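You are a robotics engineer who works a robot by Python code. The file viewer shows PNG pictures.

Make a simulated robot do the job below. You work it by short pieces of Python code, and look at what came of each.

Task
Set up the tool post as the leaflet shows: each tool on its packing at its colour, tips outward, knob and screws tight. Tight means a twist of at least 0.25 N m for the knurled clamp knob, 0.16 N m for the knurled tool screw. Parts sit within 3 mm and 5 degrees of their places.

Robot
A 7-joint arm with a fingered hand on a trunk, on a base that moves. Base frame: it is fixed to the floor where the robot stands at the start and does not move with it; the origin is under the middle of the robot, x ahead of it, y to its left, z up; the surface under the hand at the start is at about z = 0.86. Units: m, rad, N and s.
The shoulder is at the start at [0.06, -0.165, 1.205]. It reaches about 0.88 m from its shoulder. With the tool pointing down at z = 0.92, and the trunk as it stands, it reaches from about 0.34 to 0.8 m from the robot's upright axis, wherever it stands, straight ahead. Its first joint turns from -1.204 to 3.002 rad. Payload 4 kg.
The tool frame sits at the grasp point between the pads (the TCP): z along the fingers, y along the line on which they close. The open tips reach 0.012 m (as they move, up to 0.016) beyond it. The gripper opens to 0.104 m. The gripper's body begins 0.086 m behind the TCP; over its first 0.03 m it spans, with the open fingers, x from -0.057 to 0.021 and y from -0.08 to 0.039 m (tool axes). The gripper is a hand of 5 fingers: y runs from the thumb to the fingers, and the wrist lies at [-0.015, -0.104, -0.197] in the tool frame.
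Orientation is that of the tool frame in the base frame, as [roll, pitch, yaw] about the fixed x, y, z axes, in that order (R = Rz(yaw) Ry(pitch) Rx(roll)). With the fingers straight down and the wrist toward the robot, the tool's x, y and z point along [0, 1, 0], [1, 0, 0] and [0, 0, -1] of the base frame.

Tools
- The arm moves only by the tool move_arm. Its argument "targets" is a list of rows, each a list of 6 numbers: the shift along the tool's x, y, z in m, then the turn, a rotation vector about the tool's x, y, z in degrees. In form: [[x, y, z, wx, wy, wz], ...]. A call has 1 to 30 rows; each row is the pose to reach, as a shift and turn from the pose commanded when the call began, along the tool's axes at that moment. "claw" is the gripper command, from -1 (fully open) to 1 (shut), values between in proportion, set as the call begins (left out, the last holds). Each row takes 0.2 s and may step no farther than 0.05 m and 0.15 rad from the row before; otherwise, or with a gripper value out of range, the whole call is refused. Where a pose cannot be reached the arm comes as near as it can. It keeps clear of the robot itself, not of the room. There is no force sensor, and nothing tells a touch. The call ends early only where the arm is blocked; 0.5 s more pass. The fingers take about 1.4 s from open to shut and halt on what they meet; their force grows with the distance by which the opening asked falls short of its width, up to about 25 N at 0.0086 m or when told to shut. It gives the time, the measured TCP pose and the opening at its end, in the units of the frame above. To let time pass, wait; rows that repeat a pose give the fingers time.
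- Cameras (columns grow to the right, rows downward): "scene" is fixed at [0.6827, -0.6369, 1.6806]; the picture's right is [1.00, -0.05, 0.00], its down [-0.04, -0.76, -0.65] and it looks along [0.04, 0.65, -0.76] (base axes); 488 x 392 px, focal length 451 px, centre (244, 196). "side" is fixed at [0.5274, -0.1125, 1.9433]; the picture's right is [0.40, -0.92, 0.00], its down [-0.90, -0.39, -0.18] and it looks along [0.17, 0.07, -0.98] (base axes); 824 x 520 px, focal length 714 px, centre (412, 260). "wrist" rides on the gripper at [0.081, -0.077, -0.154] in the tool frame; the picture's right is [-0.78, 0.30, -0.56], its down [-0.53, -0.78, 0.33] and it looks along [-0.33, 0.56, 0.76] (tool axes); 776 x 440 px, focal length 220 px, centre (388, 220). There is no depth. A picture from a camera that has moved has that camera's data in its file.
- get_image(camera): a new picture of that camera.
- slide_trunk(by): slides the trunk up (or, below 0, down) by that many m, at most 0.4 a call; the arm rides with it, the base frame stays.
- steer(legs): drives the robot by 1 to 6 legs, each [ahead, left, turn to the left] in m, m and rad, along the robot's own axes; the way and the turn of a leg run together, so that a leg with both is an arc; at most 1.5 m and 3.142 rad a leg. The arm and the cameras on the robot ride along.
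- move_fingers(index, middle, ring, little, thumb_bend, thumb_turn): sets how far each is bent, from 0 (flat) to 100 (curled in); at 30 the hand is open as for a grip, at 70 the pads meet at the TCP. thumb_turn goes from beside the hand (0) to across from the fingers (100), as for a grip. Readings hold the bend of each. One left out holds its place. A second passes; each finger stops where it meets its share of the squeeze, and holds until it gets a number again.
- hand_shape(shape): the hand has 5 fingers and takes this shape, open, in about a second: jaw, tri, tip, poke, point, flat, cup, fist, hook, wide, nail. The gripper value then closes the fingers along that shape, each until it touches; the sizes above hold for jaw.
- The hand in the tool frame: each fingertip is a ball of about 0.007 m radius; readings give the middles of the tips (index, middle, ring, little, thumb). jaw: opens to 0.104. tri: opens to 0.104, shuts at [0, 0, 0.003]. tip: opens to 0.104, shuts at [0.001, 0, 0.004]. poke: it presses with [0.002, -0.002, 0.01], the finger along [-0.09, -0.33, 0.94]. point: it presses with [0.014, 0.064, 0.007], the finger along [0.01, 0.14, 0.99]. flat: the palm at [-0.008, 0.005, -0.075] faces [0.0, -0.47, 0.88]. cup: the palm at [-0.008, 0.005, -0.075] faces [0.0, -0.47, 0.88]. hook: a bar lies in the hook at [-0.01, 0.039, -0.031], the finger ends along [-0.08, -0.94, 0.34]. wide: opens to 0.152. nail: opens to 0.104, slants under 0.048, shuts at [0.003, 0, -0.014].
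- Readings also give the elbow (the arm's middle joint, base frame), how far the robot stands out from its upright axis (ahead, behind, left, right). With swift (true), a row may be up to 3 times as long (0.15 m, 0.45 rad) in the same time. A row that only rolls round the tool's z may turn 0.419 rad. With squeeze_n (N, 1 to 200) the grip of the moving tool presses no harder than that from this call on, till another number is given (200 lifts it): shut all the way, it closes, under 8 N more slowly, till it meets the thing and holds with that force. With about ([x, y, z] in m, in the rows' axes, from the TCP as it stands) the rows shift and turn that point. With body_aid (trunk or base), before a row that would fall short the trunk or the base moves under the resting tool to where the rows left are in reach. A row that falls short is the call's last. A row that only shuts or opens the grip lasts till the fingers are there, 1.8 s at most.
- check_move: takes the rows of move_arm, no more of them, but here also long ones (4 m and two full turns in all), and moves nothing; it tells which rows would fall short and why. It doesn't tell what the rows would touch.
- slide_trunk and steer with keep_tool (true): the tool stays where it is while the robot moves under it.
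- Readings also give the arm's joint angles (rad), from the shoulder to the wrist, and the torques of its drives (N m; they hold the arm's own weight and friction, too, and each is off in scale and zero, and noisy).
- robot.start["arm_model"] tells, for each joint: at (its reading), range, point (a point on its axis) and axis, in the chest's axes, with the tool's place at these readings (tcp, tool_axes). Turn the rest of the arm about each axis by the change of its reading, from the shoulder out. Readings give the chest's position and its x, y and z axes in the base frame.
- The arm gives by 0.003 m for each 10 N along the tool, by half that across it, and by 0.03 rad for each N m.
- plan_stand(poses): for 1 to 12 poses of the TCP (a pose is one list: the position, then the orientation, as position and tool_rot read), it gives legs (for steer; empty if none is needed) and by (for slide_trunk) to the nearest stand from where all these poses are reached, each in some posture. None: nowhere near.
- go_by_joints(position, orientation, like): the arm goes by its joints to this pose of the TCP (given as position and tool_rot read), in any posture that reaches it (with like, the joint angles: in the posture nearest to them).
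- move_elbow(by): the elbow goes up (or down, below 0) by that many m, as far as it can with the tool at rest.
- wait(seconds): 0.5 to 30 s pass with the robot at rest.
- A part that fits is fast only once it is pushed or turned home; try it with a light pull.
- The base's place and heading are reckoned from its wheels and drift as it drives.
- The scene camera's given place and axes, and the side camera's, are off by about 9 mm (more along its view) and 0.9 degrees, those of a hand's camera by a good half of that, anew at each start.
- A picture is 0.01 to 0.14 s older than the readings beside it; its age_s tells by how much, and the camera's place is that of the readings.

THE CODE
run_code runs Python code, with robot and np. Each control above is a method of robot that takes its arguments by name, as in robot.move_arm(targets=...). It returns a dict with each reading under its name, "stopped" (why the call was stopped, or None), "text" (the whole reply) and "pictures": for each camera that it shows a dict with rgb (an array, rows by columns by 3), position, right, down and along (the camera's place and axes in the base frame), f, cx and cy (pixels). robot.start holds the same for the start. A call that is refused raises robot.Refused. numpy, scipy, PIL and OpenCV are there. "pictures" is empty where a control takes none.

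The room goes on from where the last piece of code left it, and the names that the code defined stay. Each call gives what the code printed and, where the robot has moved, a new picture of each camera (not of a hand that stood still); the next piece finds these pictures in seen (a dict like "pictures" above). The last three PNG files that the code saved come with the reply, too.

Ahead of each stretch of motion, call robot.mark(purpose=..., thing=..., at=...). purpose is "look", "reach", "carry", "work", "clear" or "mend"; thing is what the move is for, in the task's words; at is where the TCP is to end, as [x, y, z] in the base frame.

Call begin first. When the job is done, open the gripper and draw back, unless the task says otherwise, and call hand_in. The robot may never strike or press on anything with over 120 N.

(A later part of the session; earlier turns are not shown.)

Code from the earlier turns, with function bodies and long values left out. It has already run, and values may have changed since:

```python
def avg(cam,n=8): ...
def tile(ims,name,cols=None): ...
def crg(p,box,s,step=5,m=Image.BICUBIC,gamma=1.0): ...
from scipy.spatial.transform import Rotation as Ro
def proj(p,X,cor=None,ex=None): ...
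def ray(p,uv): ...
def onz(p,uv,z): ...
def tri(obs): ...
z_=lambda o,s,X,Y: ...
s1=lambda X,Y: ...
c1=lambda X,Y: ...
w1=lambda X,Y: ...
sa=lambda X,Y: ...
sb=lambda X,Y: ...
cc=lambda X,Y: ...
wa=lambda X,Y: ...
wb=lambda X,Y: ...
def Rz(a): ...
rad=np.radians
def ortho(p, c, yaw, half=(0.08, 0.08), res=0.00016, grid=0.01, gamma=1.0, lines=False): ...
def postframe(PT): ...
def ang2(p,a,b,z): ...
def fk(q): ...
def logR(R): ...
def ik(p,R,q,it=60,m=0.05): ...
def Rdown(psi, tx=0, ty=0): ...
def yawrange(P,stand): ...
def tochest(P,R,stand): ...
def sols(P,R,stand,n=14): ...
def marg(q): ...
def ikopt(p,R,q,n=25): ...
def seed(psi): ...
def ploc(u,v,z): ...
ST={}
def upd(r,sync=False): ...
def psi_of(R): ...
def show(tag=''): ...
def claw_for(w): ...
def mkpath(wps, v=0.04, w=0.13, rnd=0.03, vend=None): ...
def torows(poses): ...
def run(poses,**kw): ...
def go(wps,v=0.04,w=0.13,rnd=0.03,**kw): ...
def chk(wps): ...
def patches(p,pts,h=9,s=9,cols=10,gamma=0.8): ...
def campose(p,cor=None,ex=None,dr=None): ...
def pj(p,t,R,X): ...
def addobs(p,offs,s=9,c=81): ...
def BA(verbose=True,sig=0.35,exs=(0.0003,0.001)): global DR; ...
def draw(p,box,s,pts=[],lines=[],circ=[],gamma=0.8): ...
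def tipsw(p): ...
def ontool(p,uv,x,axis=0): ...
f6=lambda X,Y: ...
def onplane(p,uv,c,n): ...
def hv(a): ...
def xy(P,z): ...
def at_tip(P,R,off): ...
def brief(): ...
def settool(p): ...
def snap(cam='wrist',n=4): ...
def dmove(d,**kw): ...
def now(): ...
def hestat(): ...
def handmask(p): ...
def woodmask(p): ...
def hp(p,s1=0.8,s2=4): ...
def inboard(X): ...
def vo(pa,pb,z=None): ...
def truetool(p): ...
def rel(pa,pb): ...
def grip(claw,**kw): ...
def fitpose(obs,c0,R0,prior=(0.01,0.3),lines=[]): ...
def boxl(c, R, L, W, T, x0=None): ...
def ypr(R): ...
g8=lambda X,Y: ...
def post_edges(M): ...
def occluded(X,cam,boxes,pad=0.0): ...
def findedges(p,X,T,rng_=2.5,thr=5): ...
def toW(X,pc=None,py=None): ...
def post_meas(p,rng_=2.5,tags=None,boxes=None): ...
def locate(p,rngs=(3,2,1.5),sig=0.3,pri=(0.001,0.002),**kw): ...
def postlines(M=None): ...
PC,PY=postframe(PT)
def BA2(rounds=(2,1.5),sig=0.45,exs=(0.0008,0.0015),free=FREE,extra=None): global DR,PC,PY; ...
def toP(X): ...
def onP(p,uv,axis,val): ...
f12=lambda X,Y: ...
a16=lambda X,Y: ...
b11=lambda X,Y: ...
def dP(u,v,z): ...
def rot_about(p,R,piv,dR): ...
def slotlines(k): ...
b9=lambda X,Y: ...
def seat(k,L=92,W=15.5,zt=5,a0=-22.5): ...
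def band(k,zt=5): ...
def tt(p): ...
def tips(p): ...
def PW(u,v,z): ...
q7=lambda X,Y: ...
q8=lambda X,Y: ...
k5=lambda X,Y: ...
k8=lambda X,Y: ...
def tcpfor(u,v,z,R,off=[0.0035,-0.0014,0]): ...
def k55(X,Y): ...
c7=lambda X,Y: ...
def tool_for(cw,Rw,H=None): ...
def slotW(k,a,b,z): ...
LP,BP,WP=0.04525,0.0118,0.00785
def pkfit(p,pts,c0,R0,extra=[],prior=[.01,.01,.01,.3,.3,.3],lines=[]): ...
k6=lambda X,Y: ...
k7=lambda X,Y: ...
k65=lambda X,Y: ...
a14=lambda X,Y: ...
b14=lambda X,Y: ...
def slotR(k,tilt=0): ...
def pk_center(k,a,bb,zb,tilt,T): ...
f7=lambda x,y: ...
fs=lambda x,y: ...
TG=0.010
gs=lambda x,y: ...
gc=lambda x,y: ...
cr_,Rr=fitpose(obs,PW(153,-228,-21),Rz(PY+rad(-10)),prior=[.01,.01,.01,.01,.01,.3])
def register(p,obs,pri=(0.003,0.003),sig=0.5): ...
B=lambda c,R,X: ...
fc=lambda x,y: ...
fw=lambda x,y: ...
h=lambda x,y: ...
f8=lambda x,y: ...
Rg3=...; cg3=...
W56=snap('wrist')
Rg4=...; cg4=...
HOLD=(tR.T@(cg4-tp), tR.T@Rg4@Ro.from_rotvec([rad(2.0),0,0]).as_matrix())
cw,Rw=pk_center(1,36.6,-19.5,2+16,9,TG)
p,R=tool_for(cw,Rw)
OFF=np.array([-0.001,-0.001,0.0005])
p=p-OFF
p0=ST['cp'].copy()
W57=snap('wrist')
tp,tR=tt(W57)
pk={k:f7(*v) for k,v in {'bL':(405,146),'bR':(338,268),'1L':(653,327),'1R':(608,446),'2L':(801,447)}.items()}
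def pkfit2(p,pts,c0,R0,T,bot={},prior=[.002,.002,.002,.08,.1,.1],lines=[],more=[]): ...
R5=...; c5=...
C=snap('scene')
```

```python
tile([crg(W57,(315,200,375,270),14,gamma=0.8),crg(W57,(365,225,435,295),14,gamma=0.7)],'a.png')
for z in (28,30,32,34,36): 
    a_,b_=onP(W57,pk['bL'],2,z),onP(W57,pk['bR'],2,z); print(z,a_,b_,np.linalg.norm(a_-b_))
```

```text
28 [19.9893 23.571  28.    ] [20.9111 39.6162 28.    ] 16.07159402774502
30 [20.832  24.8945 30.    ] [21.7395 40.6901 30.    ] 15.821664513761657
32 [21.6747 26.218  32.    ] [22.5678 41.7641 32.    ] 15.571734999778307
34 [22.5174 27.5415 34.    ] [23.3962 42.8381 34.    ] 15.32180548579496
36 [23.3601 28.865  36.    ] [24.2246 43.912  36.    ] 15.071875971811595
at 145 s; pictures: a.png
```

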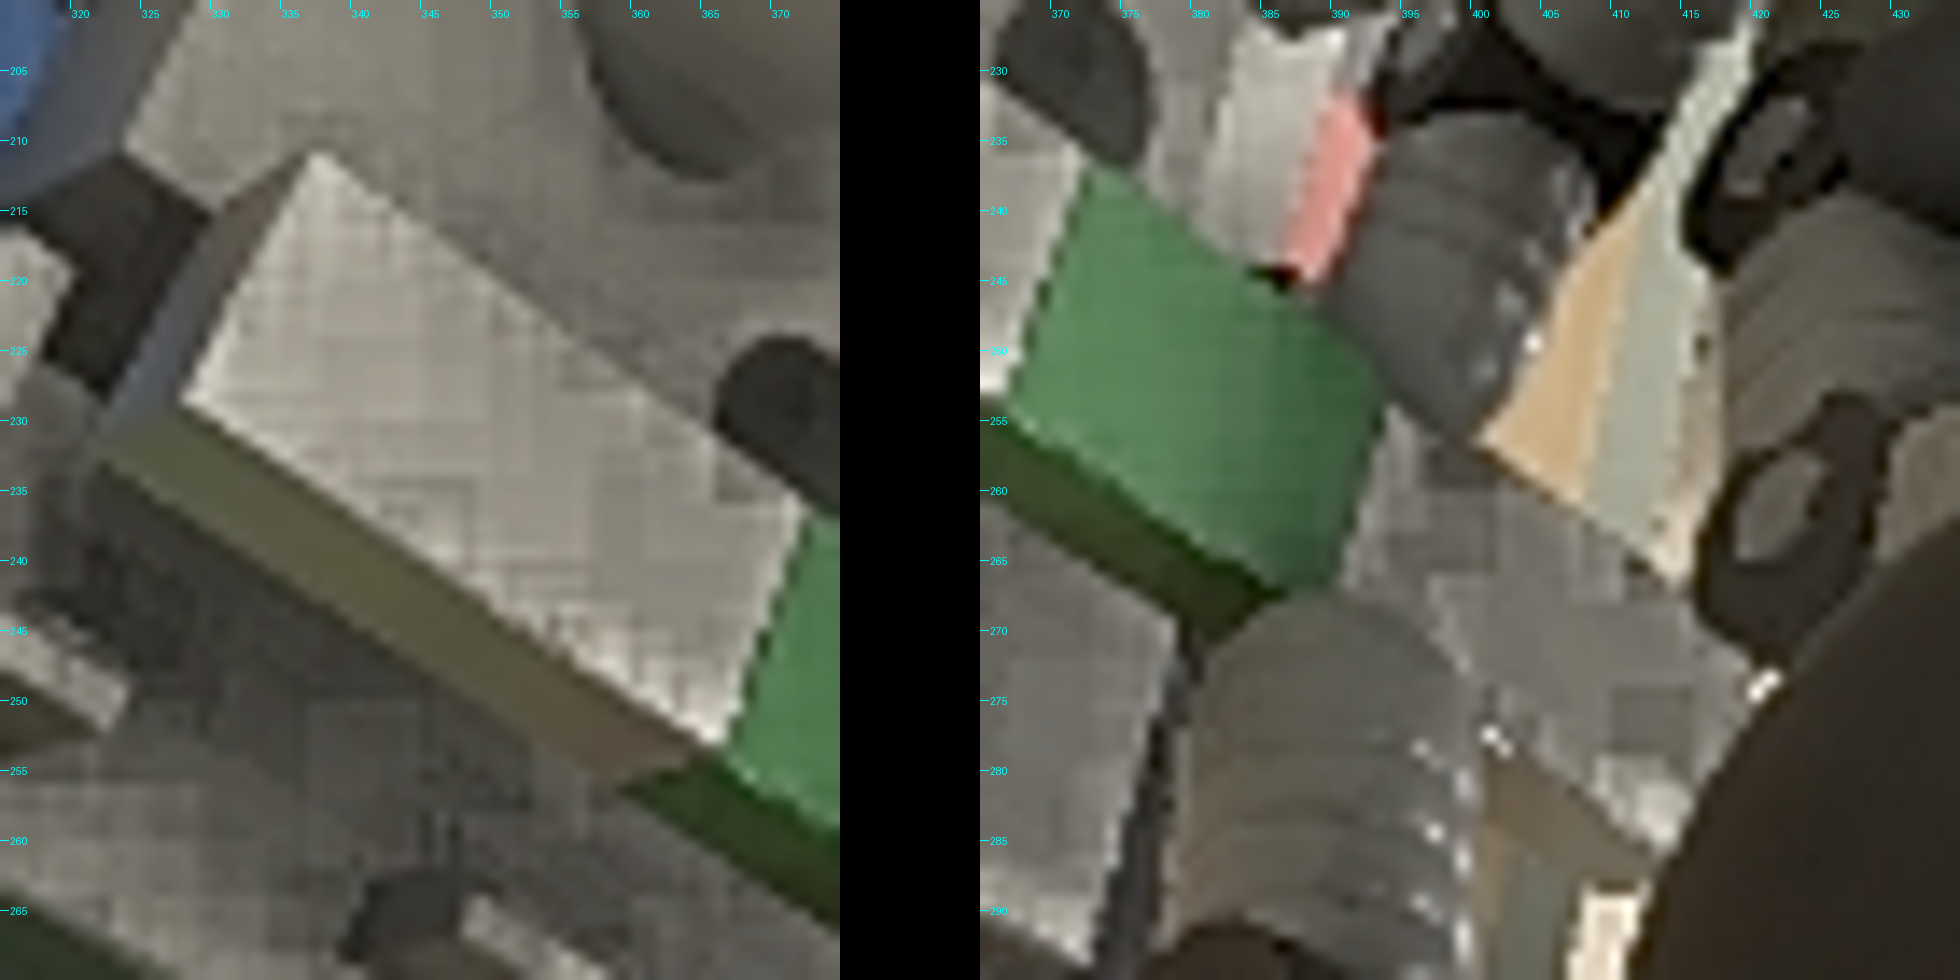

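```python
tw=toP(tips(W57)); print(tw[[0,4]],tw[[0,4]].mean(0))
piv=ST['cp']+ST['cR']@np.array([0.0044,-0.0015,-0.0137])
p,R=rot_about(ST['cp'],ST['cR'],piv,Rz(rad(1.8)))
p=p+dP(0,-0.3,0)
run([(p+[0,0,0.001],R),(p+[0,0,-0.003],R),(p+[0,0,-0.008],R)]); show(); brief()
W58=snap('wrist'); locate(W58,pri=(0.001,0.0015)); tp,tR=tt(W58)
tw=toP(tips(W58)); print(tw[[0,4]],tw[[0,4]].mean(0))
tile([draw(W58,(280,190,460,330),7,lines=slotlines(1))],'a.png')
```

```text
[[-36.7404  25.4729  36.2116]
 [-36.6384  50.2924  37.9634]] [-36.6894  37.8827  37.0875]
 t 145.9 p [0.5779 0.0375 0.9138] psi -74.4 err mm [0.8 0.6 0.5] deg [ 0.25 -0.1  -0.06] w 0.0091 stop None q [1.785, 0.489, -2.194, 1.611, -1.381, 1.756, -0.312]
   tips [0.0053, 0.0108, -0.0125] [0.0035, -0.0139, -0.0149] bend [74.0, 100.0, 100.0, 100.0, 50.0, 100.0] tq [15.95, 0.7, 6.41, -2.33, 0.14, 0.58, 0.17]
  locate n 247 med 0.19 ex [-0.5  0.4 -0.2  1.6  2.9 -0.8]
true [0.5768 0.0364 0.9134] psi -74.31 true-cmd mm [-0.3 -0.5  0.1] deg [-0.02 -0.14 -0.07]
[[-35.9016  24.5377  26.8611]
 [-36.6723  49.343   28.6471]] [-36.287   36.9404  27.7541]
at 146 s; pictures: scene, wrist, side, a.png
```

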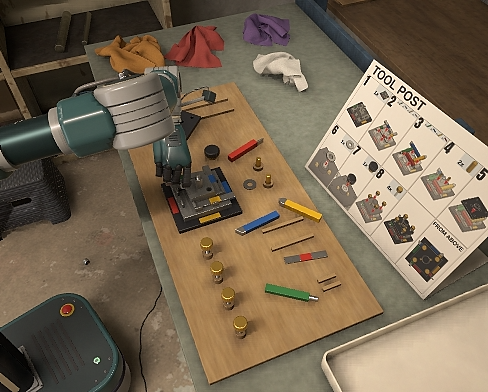

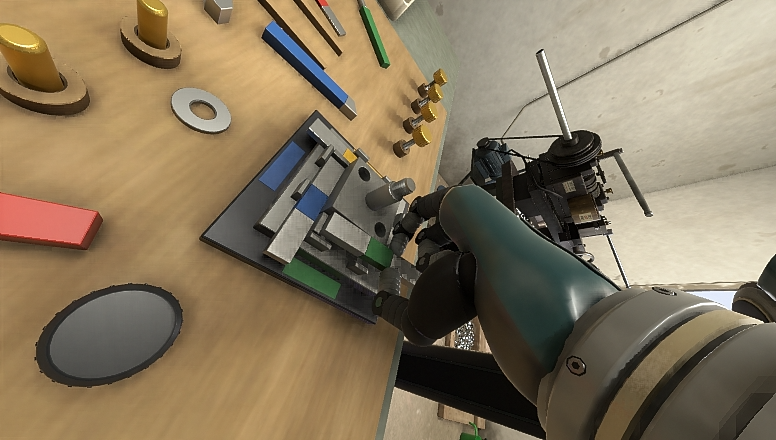

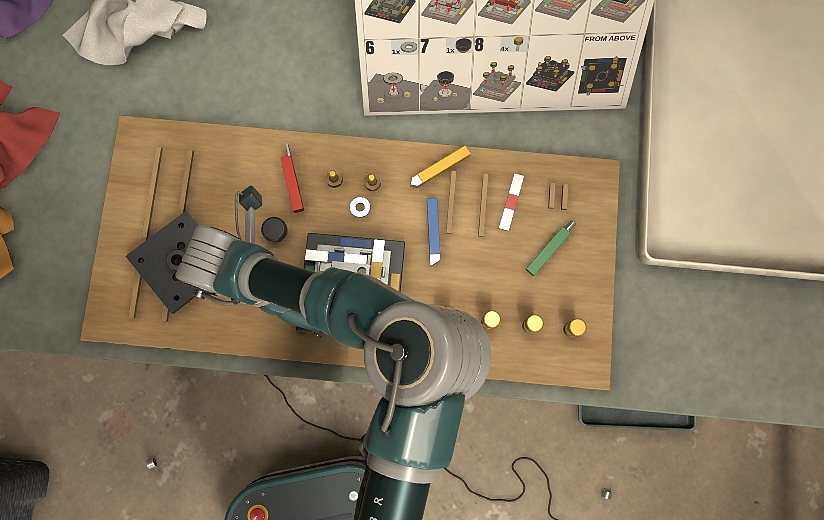

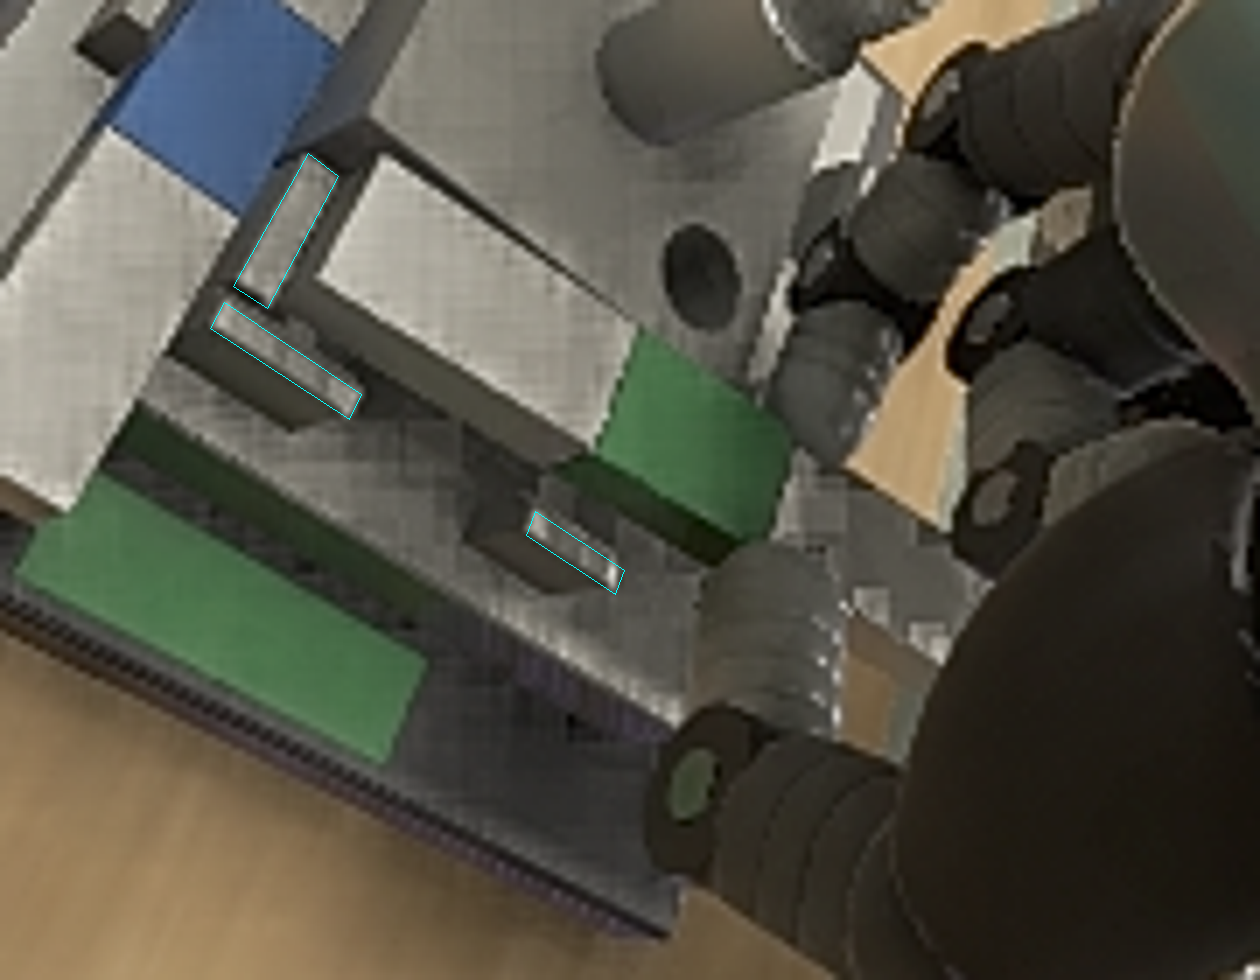

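```python
pk={k:f7(*v) for k,v in {'bL':(384,154),'bR':(316,278),'1L':(644,326),'1R':(596,448),'2L':(795,440)}.items()}
c5,R5=pkfit2(W58,pk,c5+[0,0,-0.009],R5,TG,bot={'1R':f7(549,466)},lines=[(W58,[0,-WP,0],[LP,-WP,0],f7(935,662)),(W58,[0,WP,0],[LP,WP,0],f7(930,520))])
for z in (18,20,22,24): 
    a_,b_=onP(W58,pk['bL'],2,z),onP(W58,pk['bR'],2,z); print(z,a_,b_,np.linalg.norm(a_-b_))
```

```text
res [ 0.3  0.2  0.3 -0.2 -0.4  0.1 -0.3  0.1  0.7 -0.9 -0.6  0.6 -0.  -0.1] sd mm [0.4 0.6 0.8] deg [1.3 1.1 0.6]
  centre [-21.9  36.3  26.8] ypr [-164.51   -9.19   -0.54] butt [22.7 35.3 19.6] buttbot [21.1 35.4  9.7] tail [-66.6  37.4  34. ] | tool: centre [ 18.7  -1.3 -15.6] axis [-0.999  0.003  0.041]
  tips in bar frame [[13.5, 12.1, -2.0], [15.1, -12.6, -0.7]]
18 [22.1836 26.4733 18.    ] [22.4331 42.522  18.    ] 16.050643896088875
20 [22.9478 27.7832 20.    ] [23.1936 43.5844 20.    ] 15.80306353110136
22 [23.7121 29.0931 22.    ] [23.954  44.6467 22.    ] 15.555483166113877
24 [24.4764 30.403  24.    ] [24.7144 45.7091 24.    ] 15.307902801126376
at 146 s; pictures: none, as the robot has not moved
```

```python
R=ST['cR']; p=ST['cp']+dP(-0.8,-0.3,-7.3)
robot.mark(purpose='carry',thing='green packing',at=[float(x) for x in p])
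run([(ST['cp']+dP(-1.0,-0.1,-2),R),(ST['cp']+dP(-0.9,-0.2,-5.5),R),(p,R)]); show(); brief()
robot.mark(purpose='clear',thing='green packing',at=[float(x) for x in p+dP(-6,0,25)])
run([(p,R),(p,R),(p+dP(-2,0,8),R),(p+dP(-6,0,25),R)],claw=claw_for(0.028))
show(); brief()
W59=snap('wrist'); locate(W59,pri=(0.001,0.0015)); tt(W59)
tile([draw(W59,(270,190,450,330),7,lines=seat(1,90.5,15.7,10)+slotlines(1))],'a.png')
```

```text
t 146.9 p [0.5766 0.037  0.9064] psi -74.4 err mm [0.2 0.6 0.4] deg [ 0.25 -0.1  -0.06] w 0.0091 stop None q [1.772, 0.487, -2.197, 1.607, -1.389, 1.745, -0.307]
   tips [0.0053, 0.0108, -0.0125] [0.0035, -0.0139, -0.0149] bend [74.0, 100.0, 100.0, 100.0, 50.0, 100.0] tq [15.93, 1.0, 6.73, -1.97, -0.1, 0.53, 0.09]
 t 149.1 p [0.5716 0.0342 0.9301] psi -74.4 err mm [ 0.9 -0.5 -0.9] deg [ 0.31  0.01 -0.06] w 0.0276 stop None q [1.819, 0.508, -2.178, 1.655, -1.361, 1.782, -0.295]
   tips [0.0025, 0.0205, -0.014] [0.0024, -0.0223, -0.0147] bend [71.0, 93.0, 95.0, 96.0, 50.0, 100.0] tq [14.85, -0.03, 6.66, -1.65, 0.43, 0.68, 0.05]
  locate n 269 med 0.16 ex [-0.8 -0.4  0.1  3.1  5.7 -0.3]
true [0.5708 0.0343 0.9316] psi -74.30 true-cmd mm [ 0.1 -0.4  0.6] deg [-0.07 -0.24 -0.07]
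at 149 s; pictures: scene, wrist, side, a.png
```

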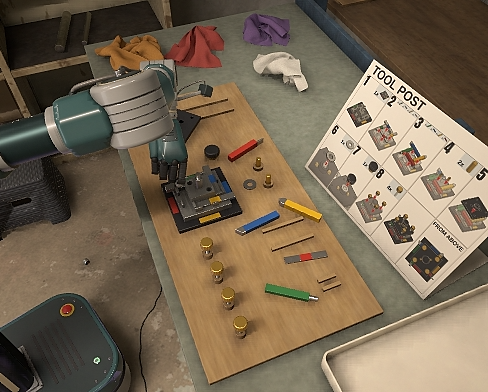

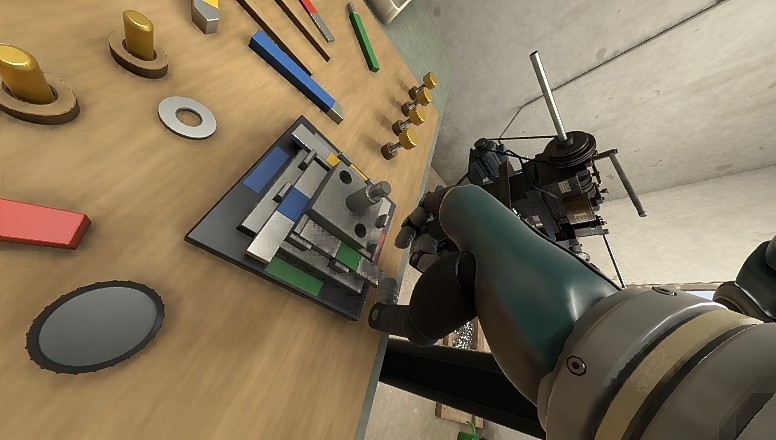

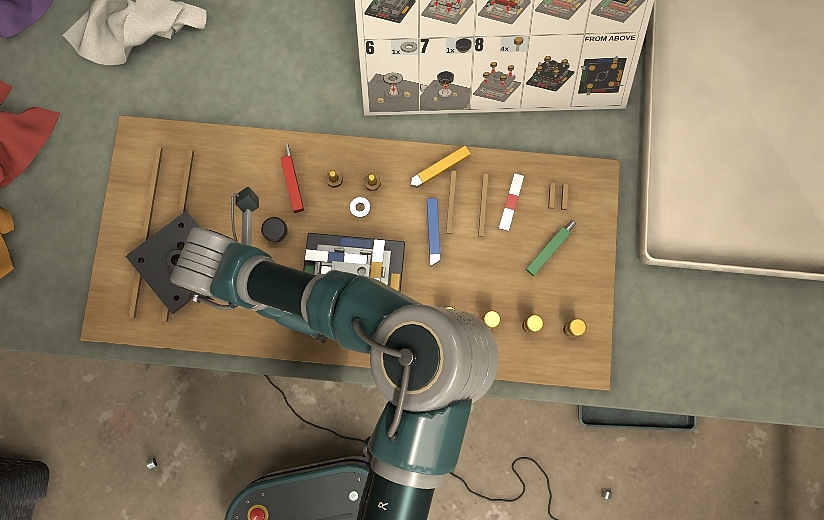

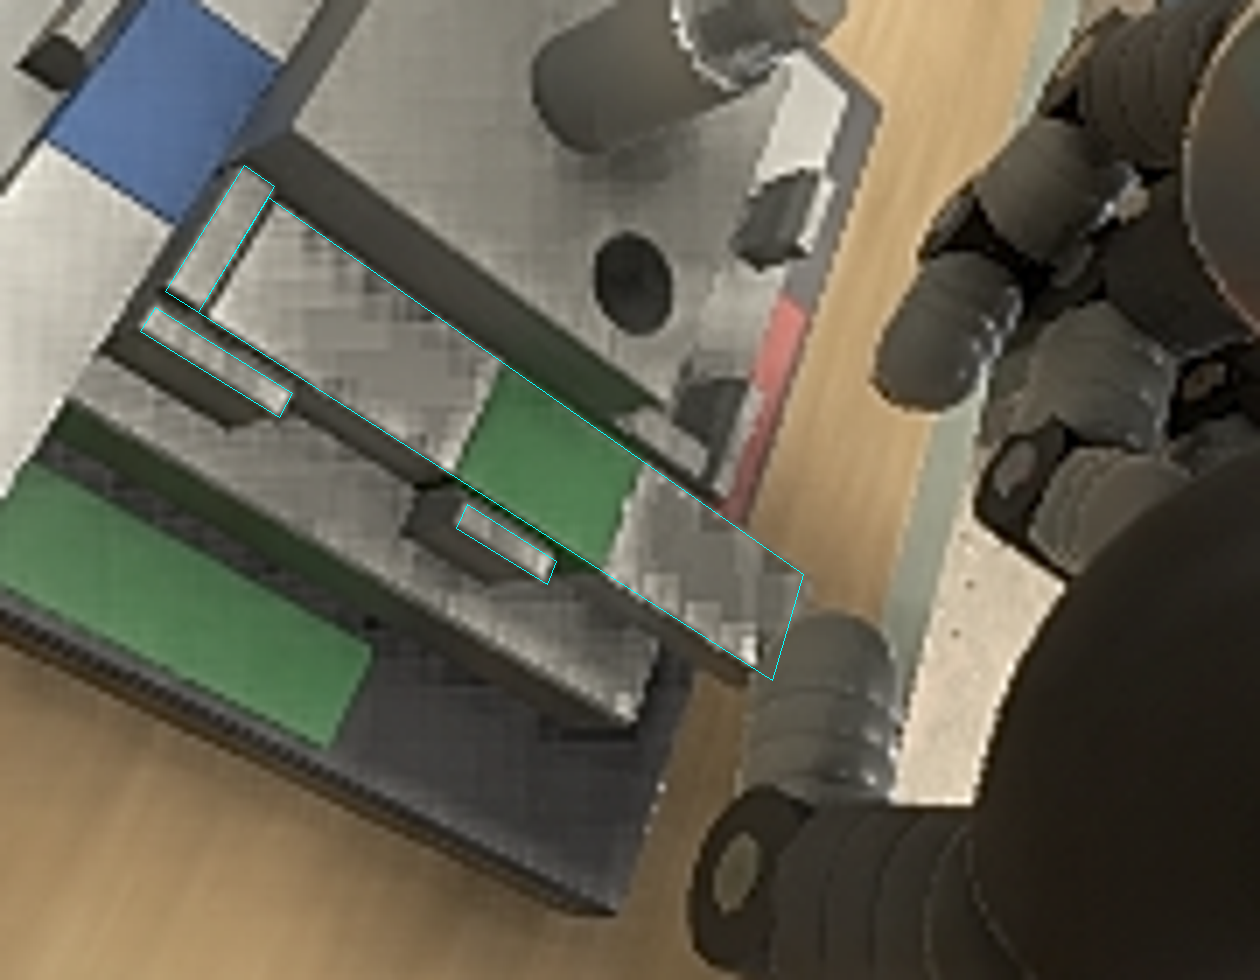

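```python
for i in range(1,60):
    w=globals().get('W%d'%i)
    if isinstance(w,dict) and 'tips' in w:
        t=w['tips']; print(i,np.round(toP(w['tp']),0),'psi %.0f'%psi_of(w['tR']),t[0],t[4],'d %.1f'%(np.linalg.norm(t[0]-t[4])*1000))
S=snap('side',8)
ortho(S,PW(140,-220,-17),PY,half=(0.12,0.19),res=0.0003).save('a.png')
```

```text
1 [-31. 124. 299.] psi 33 [0.0003 0.058  0.0016] [ 0.0003 -0.0584  0.0024] d 116.4
2 [ -9. 178. 164.] psi -10 [ 0.0014  0.0306 -0.0143] [ 0.0013 -0.0303 -0.0153] d 60.9
3 [ -8. 178.  44.] psi -42 [ 0.002   0.0207 -0.0136] [ 0.0022 -0.0221 -0.0144] d 42.8
4 [ -5. 163. -18.] psi -44 [ 0.002   0.0207 -0.0136] [ 0.0022 -0.0221 -0.0144] d 42.8
5 [ -6. 164. -29.] psi -44 [ 0.002   0.0207 -0.0136] [ 0.0022 -0.0221 -0.0144] d 42.8
6 [ -4. 164. -33.] psi -44 [ 0.002   0.0207 -0.0136] [ 0.0022 -0.0221 -0.0144] d 42.8
7 [ -4. 163. -35.] psi -44 [ 0.002   0.0207 -0.0136] [ 0.0022 -0.0221 -0.0144] d 42.8
8 [ -3. 163. -35.] psi -44 [ 0.0033  0.0151 -0.0142] [ 0.0016 -0.0167 -0.0149] d 31.9
9 [ -5. 165. -19.] psi -44 [ 0.004  0.012 -0.013] [ 0.0026 -0.0143 -0.0144] d 26.4
10 [ -7. 164. -12.] psi -44 [ 0.0041  0.0112 -0.0134] [ 0.0029 -0.0148 -0.0138] d 26.0
11 [ 58. -36.  43.] psi -73 [ 0.0041  0.0112 -0.0134] [ 0.0029 -0.0148 -0.0138] d 26.0
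12 [ 59. -36.   4.] psi -74 [ 0.0041  0.0112 -0.0134] [ 0.0029 -0.0148 -0.0138] d 26.0
13 [ 60. -39.  -2.] psi -74 [ 0.0041  0.0112 -0.0134] [ 0.0028 -0.0133 -0.0143] d 24.6
14 [ 58. -53.  70.] psi -74 [ 0.002   0.0209 -0.0137] [ 0.0035 -0.022  -0.0146] d 42.9
15 [  77. -236.  -23.] psi 14 [ 0.002   0.0209 -0.0137] [ 0.0035 -0.022  -0.0146] d 42.9
16 [  81. -239.  -33.] psi 14 [ 0.002   0.0209 -0.0137] [ 0.0018 -0.0206 -0.0149] d 41.5
17 [  82. -238.  -33.] psi 14 [ 0.003   0.0136 -0.0139] [ 0.0023 -0.0164 -0.0144] d 30.0
18 [  79. -239.  -19.] psi 14 [ 0.0033  0.0124 -0.014 ] [ 0.0026 -0.0157 -0.0145] d 28.1
19 [-39. -65.  38.] psi 17 [ 0.0036  0.0048 -0.0144] [ 0.0017 -0.0071 -0.0151] d 12.1
20 [  19. -161.  -17.] psi 47 [ 0.0026  0.019  -0.0131] [ 0.0023 -0.0212 -0.0152] d 40.3
21 [  21. -161.  -33.] psi 47 [ 0.0021  0.013  -0.0144] [ 0.0028 -0.015  -0.0157] d 28.0
22 [  59. -229.  -30.] psi 12 [ 0.0033  0.0116 -0.0144] [ 0.0024 -0.0151 -0.0142] d 26.7
23 [  61. -198.  -11.] psi 15 [ 0.0035  0.0109 -0.0123] [ 0.0035 -0.0138 -0.0147] d 24.8
24 [  61. -198.  -11.] psi 15 [ 0.0035  0.0109 -0.0123] [ 0.0035 -0.0138 -0.0147] d 24.8
25 [  61. -198.  -11.] psi 15 [ 0.0035  0.0109 -0.0123] [ 0.0035 -0.0138 -0.0147] d 24.8
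26 [  61. -198.  -11.] psi 15 [ 0.0035  0.0109 -0.0123] [ 0.0035 -0.0138 -0.0147] d 24.8
27 [  61. -198.  -11.] psi 15 [ 0.0051  0.0044 -0.017 ] [ 0.0028 -0.0081 -0.0179] d 12.7
28 [  60. -198.  -11.] psi 15 [ 0.0051  0.0044 -0.017 ] [ 0.0028 -0.0081 -0.0179] d 12.7
29 [  64. -179.  -16.] psi 24 [ 0.0036  0.0119 -0.0134] [ 0.0034 -0.0147 -0.015 ] d 26.6
30 [ 116. -166.  -23.] psi 18 [ 0.0028  0.0112 -0.0142] [ 0.0023 -0.0153 -0.0148] d 26.5
31 [ 115. -216.    5.] psi 18 [0.0002 0.0193 0.0029] [ 0.0005 -0.019   0.0025] d 38.3
32 [ 118. -214.  -13.] psi 21 [0.0005 0.0096 0.0041] [-0.0027 -0.0156  0.0031] d 25.4
33 [ 119. -214.    1.] psi 21 [0.0022 0.0101 0.0041] [-0.001  -0.0144  0.0027] d 24.7
34 [ 119. -214.   11.] psi 21 [ 0.0047 -0.0115 -0.0048] [ 0.0162  0.0118 -0.0074] d 26.1
35 [ 118. -214.   11.] psi 21 [0.0084 0.057  0.0038] [ 0.0014 -0.0559  0.0035] d 113.1
36 [ 160. -230.   -5.] psi -68 [0.009  0.0203 0.0041] [-0.0003 -0.0222  0.003 ] d 43.5
37 [ 145. -229.   -5.] psi -68 [0.009  0.0203 0.0041] [-0.0003 -0.0215  0.0035] d 42.8
38 [ 159. -237.  -14.] psi -66 [0.009  0.0203 0.0041] [-0.0001 -0.0227  0.003 ] d 44.0
39 [ 172. -223.  -13.] psi -66 [0.0092 0.006  0.004 ] [-0.0016 -0.0167  0.0037] d 25.1
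40 [ 170. -228.   -3.] psi -66 [0.0078 0.003  0.0031] [-0.0008 -0.0083  0.0031] d 14.2
41 [-43. -40.  47.] psi -170 [0.0081 0.0018 0.003 ] [ 0.0002 -0.0052  0.0015] d 10.7
42 [ -78. -116.    1.] psi -160 [0.009  0.0212 0.0054] [-0.0001 -0.022   0.0029] d 44.2
43 [ -78. -116.   -2.] psi -161 [0.0077 0.0089 0.0032] [-0.0004 -0.0089  0.0015] d 19.6
44 [ -85. -114.   -9.] psi -161 [0.0084 0.0221 0.0037] [ 0.0003 -0.0247  0.0025] d 47.5
45 [ -85. -115.  -14.] psi -157 [0.0084 0.023  0.0041] [ 0.0004 -0.0233  0.0035] d 47.0
46 [ -86. -114.  -13.] psi -157 [0.0093 0.0098 0.0046] [-0.001  -0.0163  0.0033] d 28.1
47 [ -87. -114.   -4.] psi -157 [0.0091 0.0051 0.0036] [-0.0008 -0.0102  0.0026] d 18.3
48 [ -90. -119.  -14.] psi -152 [ 0.0019  0.0212 -0.0134] [ 0.0012 -0.022  -0.0151] d 43.2
49 [ -87. -119.  -20.] psi -148 [ 0.0026  0.0118 -0.0131] [ 0.0026 -0.0152 -0.015 ] d 27.1
50 [35. 41. 22.] psi -162 [ 0.0026  0.0118 -0.0131] [ 0.0023 -0.0158 -0.0147] d 27.6
51 [37. 43.  7.] psi -162 [ 0.0026  0.0118 -0.0131] [ 0.0031 -0.0151 -0.0148] d 27.0
52 [36. 49. 30.] psi -162 [ 0.0024  0.021  -0.0141] [ 0.0026 -0.0219 -0.0145] d 42.9
53 [ 228. -307.   -9.] psi -9 [ 0.0024  0.021  -0.0141] [ 0.0026 -0.0219 -0.0145] d 42.9
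54 [ 222. -333.  -26.] psi -9 [ 0.0024  0.021  -0.0141] [ 0.0026 -0.0219 -0.0145] d 42.9
55 [ 168. -381.  -16.] psi -12 [ 0.0024  0.021  -0.0141] [ 0.0021 -0.0219 -0.0139] d 42.9
56 [ 169. -382.  -15.] psi -12 [ 0.0051  0.0113 -0.0132] [ 0.0038 -0.014  -0.0146] d 25.4
57 [-43.  36.  25.] psi -76 [ 0.0053  0.0108 -0.0125] [ 0.0035 -0.0139 -0.0149] d 24.9
58 [-43.  35.  15.] psi -74 [ 0.0053  0.0108 -0.0125] [ 0.0035 -0.0139 -0.0149] d 24.9
59 [-50.  36.  33.] psi -74 [ 0.0025  0.0205 -0.014 ] [ 0.0024 -0.0223 -0.0147] d 42.8
at 149 s; pictures: a.png
```

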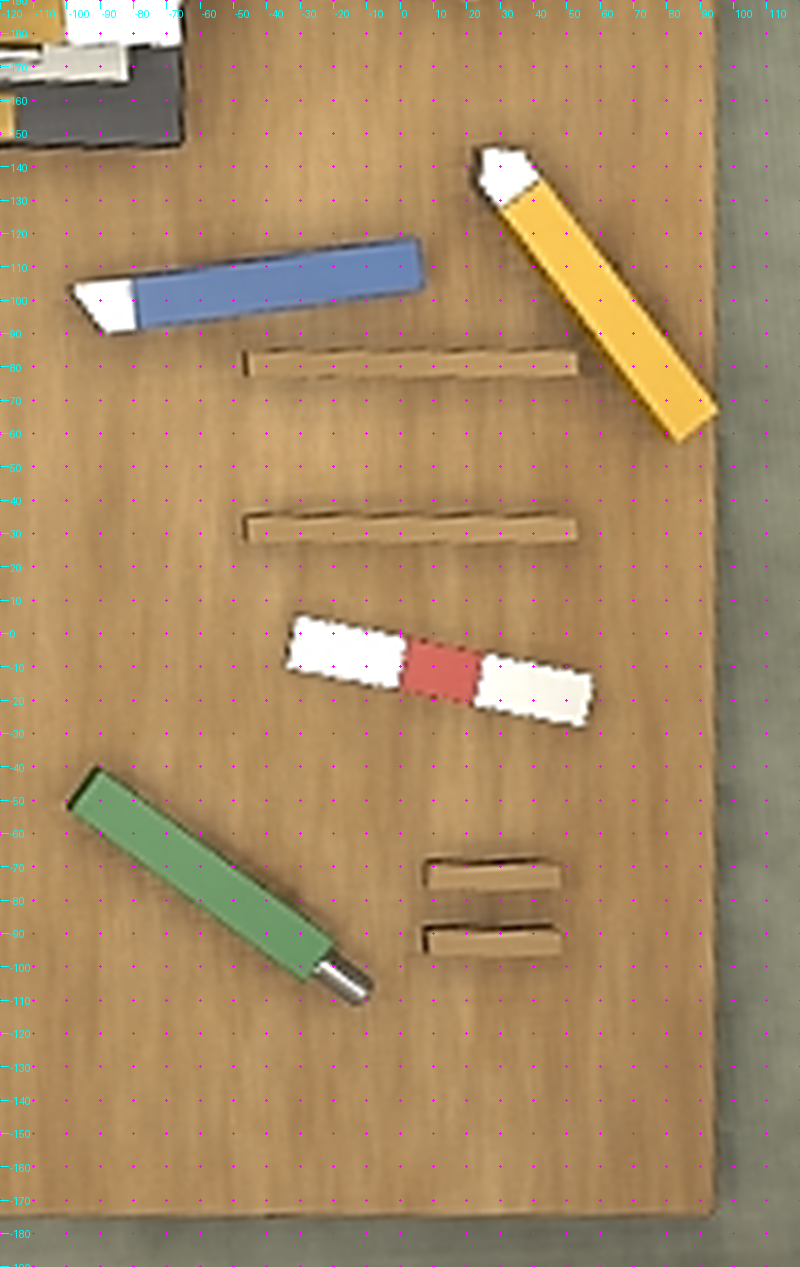

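```python
for x in (0.008,0.011,0.014): print('IP',np.round(ontool(W59,(270+738/7,190+868/7),x)*1000,1))
print([ (j['range']) for j in robot.start['arm_model']['joints']] if 'joints' in robot.start['arm_model'] else robot.start['arm_model'])
```

```text
IP [  8.  -42.3 -18.4]
IP [ 11.  -43.5 -23.8]
IP [ 14.  -44.7 -29.1]
{'at': [1.59855, 0.71454, -0.9793, 1.98043, -1.9443, 1.8778, -2.07328], 'range': [[-1.15192, 2.96706], [-0.40143, 2.56563], [-2.56563, 2.56563], [0.03491, 2.51327], [-2.86234, 2.86234], [-2.00713, 2.00713], [-3.00197, 3.00197]], 'point': [[0.0569, -0.0921, 0.0003], [0.0569, -0.1621, 0.0004], [0.1339, -0.2289, 0.003], [0.3241, -0.3723, 0.0202], [0.3609, -0.2936, 0.078], [0.4006, -0.1114, 0.1901], [0.4339, -0.1115, 0.1463]], 'axis': [[0.0, -1.0, 0.0024], [0.0304, -0.0024, -0.9995], [0.755, -0.6552, 0.0245], [-0.3904, -0.4192, 0.8197], [0.1826, 0.8374, 0.5152], [-0.6977, 0.4796, -0.5322], [0.6052, -0.003, -0.796]], 'slides': [False, False, False, False, False, False, False], 'tcp': [0.5059, -0.0971, -0.0067], 'tool_axes': [[0.0, 1.0, -0.0038], [1.0, 0.0, 0.0043], [0.0043, -0.0038, -1.0]]}
at 149 s; pictures: none, as the robot has not moved
```

```python
psi=ypr(Rr)[0]-90; R=Rdown(psi); print(psi)
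mid=np.array([0.0026,-0.0012,-0.0143])
P=cr_+Rr@[0.018,0,0]; P[2]=PC[2]-0.0232+0.0066
OF2=np.array([-0.003,0.0,0.001])
pg=at_tip(P,R,mid)-OF2; print(pg)
robot.mark(purpose='reach',thing='red packing',at=[float(x) for x in pg])
p0=ST['cp'].copy()
go([(p0+dP(-4,0,55),ST['cR']),(PW(60,-90,85),Rdown(-80)),(pg+[0,0,0.05],R),(pg+[0,0,0.013],R)],v=0.045,rnd=0.03,claw=claw_for(0.024)); show(); brief()
W60=snap('wrist')
rails=[[PW(94.5,v-4,-17),PW(193,v-4,-17),PW(193,v+4,-17),PW(94.5,v+4,-17),PW(94.5,v-4,-17)] for v in (-139,-188.5)]+[[PW(148,v-4,-17),PW(188,v-4,-17),PW(188,v+4,-17),PW(148,v+4,-17),PW(148,v-4,-17)] for v in (-292.5,-312.5)]
tile([draw(W60,(280,150,480,350),6,lines=boxl(cr_,Rr,2*LP,2*WP,0.003)[:1]+boxl(cr_,Rr,2*BP,2*WP,0.003)[:1]+rails)],'a.png')
```

```text
-84.39
[ 0.8604 -0.1616  0.8662]
 t 152.5 p [ 0.8594 -0.1619  0.8792] psi -84.5 err mm [-1.  -0.3 -0. ] deg [ 0.15 -0.06  0.11] w 0.0251 stop None q [1.552, 0.681, -2.15, 0.703, -1.689, 1.501, -1.012]
   tips [0.0032, 0.0193, -0.0136] [0.0019, -0.0203, -0.0158] bend [71.0, 93.0, 95.0, 96.0, 50.0, 100.0] tq [17.42, 1.82, 3.64, -2.75, -0.26, 0.31, 0.1]
at 153 s; pictures: scene, wrist, side, a.png
```

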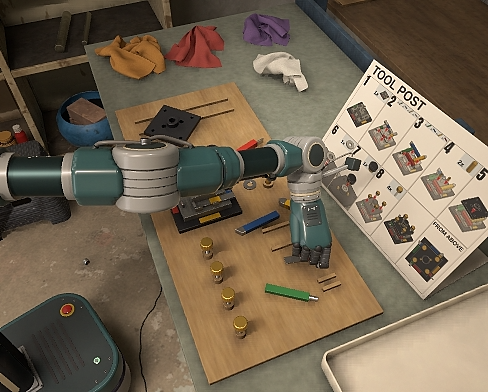

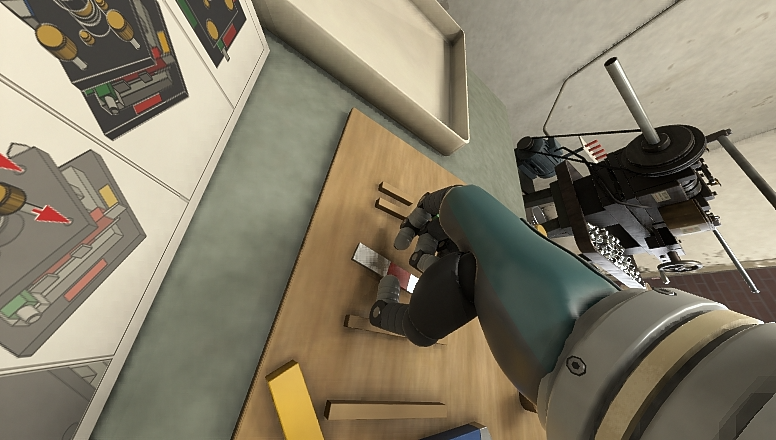

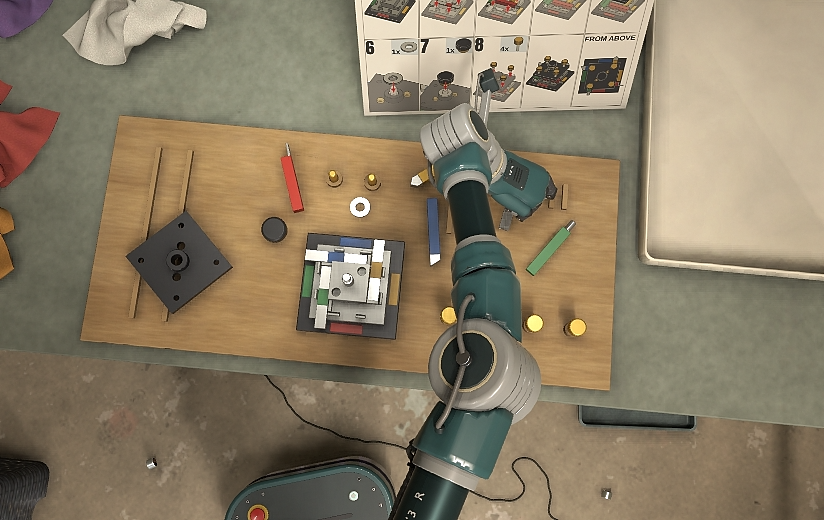

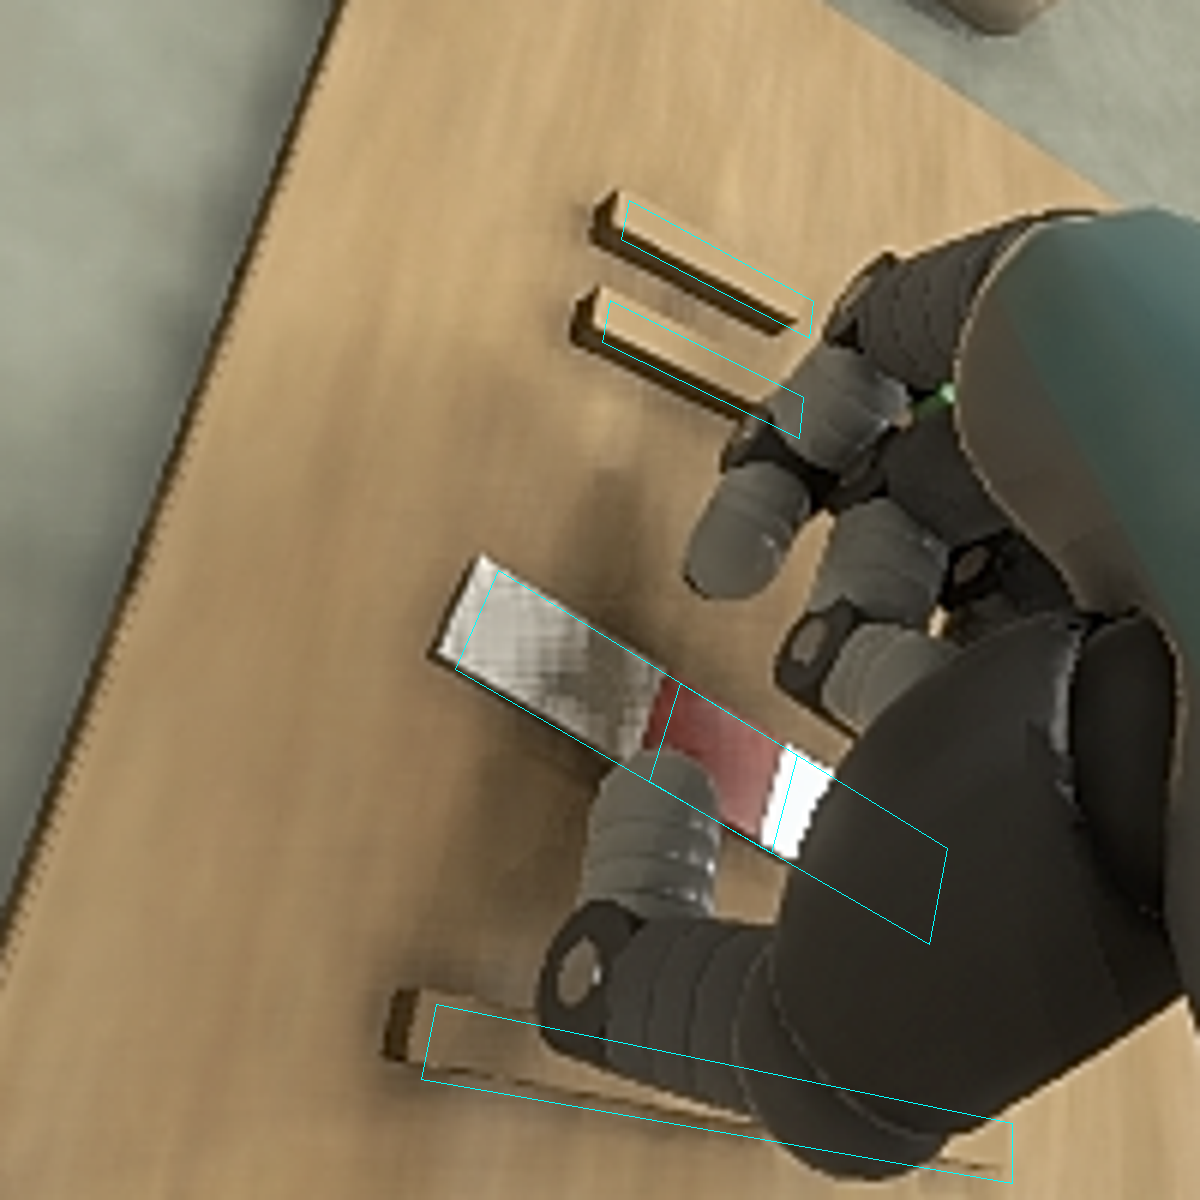

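```python
h=lambda x,y:(280+x/6,150+y/6)
register(W60,[(B(cr_,Rr,[LP,-WP,0]),h(481,556)),(B(cr_,Rr,[LP,WP,0]),h(439,652)),(B(cr_,Rr,[BP,-WP,0]),h(665,672)),(B(cr_,Rr,[-BP,-WP,0]),h(785,744)),(B(cr_,Rr,[-BP,WP,0]),h(759,840)),
 (PW(188,-316.5,-17),h(620,190)),(PW(188,-308.5,-17),h(611,227)),(PW(188,-296.5,-17),h(600,286)),(PW(188,-288.5,-17),h(593,326)),(PW(148,-308.5,-17),h(797,321)),(PW(193,-192.5,-17),h(420,989)),(PW(193,-184.5,-17),h(405,1063))])
tp,tR=tt(W60); print('tips in bar frame',np.round((tips(W60)-cr_)@Rr*1000,1)[[0,4]])
tile([draw(W60,(250,330,560,440),5,lines=rails)],'a.png')
```

```text
reg res [ 0.6 -0.1  0.3  0.3  0.5 -0.4 -0.  -0.2 -0.   0.  -0.3 -0.6 -0.1 -0.3 -0.3  0.  -0.6  0.4  0.4  0.9 -0.1 -0.1 -0.2  0. ] ex [ 1.9  2.   0.6 -0.5  0.1 -0.9]
true [ 0.857  -0.1613  0.8814] psi -84.45 true-cmd mm [-3.4  0.3  2.1] deg [ 0.24 -0.24  0.06]
tips in bar frame [[ 18.4 -20.2  16.9]
 [ 17.1  19.4  19.3]]
at 153 s; pictures: a.png
```

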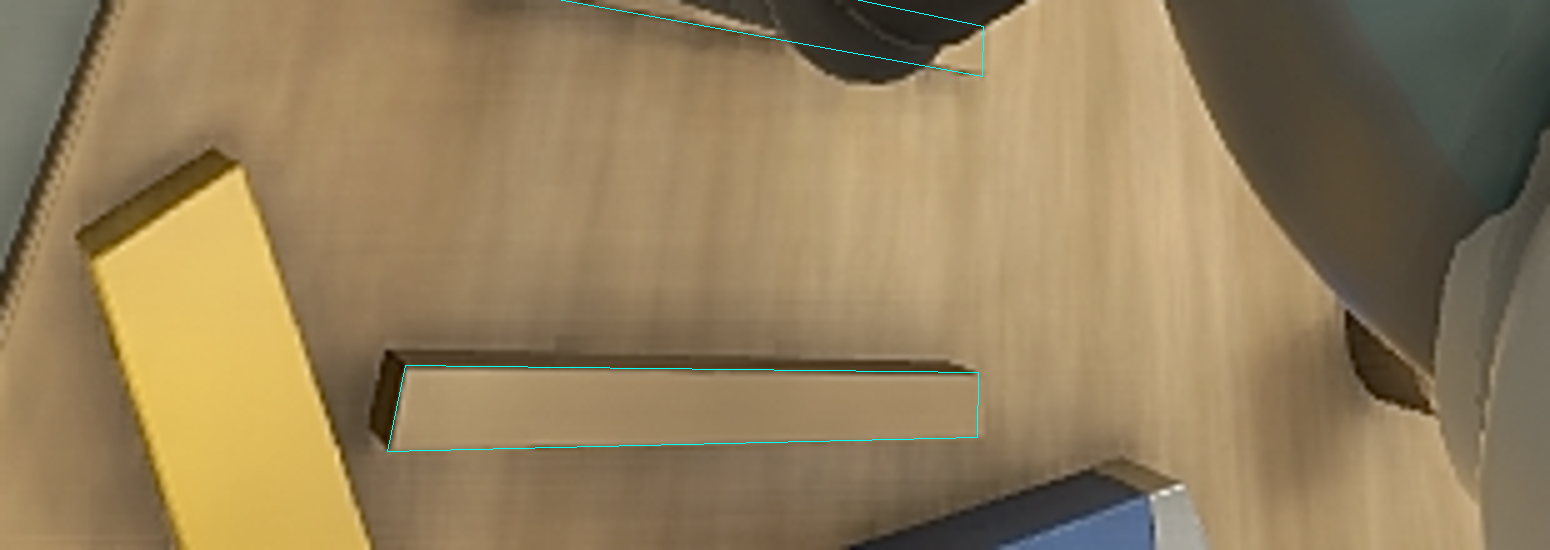

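```python
R=ST['cR']; pg=ST['cp']-Rr[:,1]*0.0009; pg[2]=0.8642
robot.mark(purpose='reach',thing='red packing',at=[float(x) for x in pg])
run([(pg+[0,0,0.008],R),(pg+[0,0,0.002],R),(pg,R)]); show(); brief()
run([(pg,R)]*6,claw=1,squeeze_n=6); show(); brief()
OF2=np.array([-0.003,0.0003,0.0015])
piv0=cr_+Rr@[-LP,0,-0.003]-OF2    # near end's lower edge, commanded frame
def swing(pitch,yaw,shift=np.zeros(3)):
    p,Q=rot_about(pg,R,piv0,Rz(rad(yaw))@Ro.from_rotvec(-Rr[:,1]*rad(pitch)).as_matrix()); return p+shift,Q
pe,Re=swing(16,8)
robot.mark(purpose='carry',thing='red packing',at=[float(x) for x in swing(0,101.3)[0]+[0,0,0.0075]])
run([swing(2,0),swing(6,0),swing(11,2),swing(15,5),swing(16,8)]); show(); brief()
W61=snap('wrist'); C=snap('scene')
tile([crg(W61,(330,210,450,320),8),crg(C,(270,225,350,285),11)],'a.png')
```

```text
t 153.6 p [ 0.8603 -0.1628  0.867 ] psi -84.6 err mm [-0.2 -0.3  2.8] deg [0.66 0.12 0.22] w 0.0244 stop None q [1.518, 0.668, -2.142, 0.661, -1.682, 1.475, -1.025]
   tips [0.0032, 0.0193, -0.0136] [0.0019, -0.0197, -0.0151] bend [71.0, 93.0, 95.0, 96.0, 50.0, 100.0] tq [13.14, 1.02, 3.79, -2.17, 0.21, 0.03, -0.05]
 t 155.9 p [ 0.8604 -0.1618  0.8658] psi -84.4 err mm [-0.1  0.7  1.6] deg [0.26 0.   0.05] w 0.0094 stop None q [1.517, 0.665, -2.143, 0.661, -1.684, 1.477, -1.023]
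   tips [0.0031, 0.0107, -0.0133] [0.0033, -0.0144, -0.0154] bend [74.0, 100.0, 100.0, 100.0, 50.0, 100.0] tq [14.29, 1.42, 3.72, -2.13, 0.17, 0.2, 0.02]
 t 157.4 p [ 0.8582 -0.1545  0.8822] psi -76.4 err mm [-1.2 -0.4  0.9] deg [0.08 0.04 0.04] w 0.0082 stop None q [1.642, 0.888, -2.164, 1.19, -2.007, 1.339, -0.653]
   tips [0.0031, 0.0107, -0.0133] [0.0033, -0.0151, -0.0144] bend [74.0, 100.0, 100.0, 100.0, 50.0, 100.0] tq [15.17, 0.77, 6.21, -2.33, -0.23, 0.25, -0.1]
at 157 s; pictures: scene, wrist, side, a.png
```

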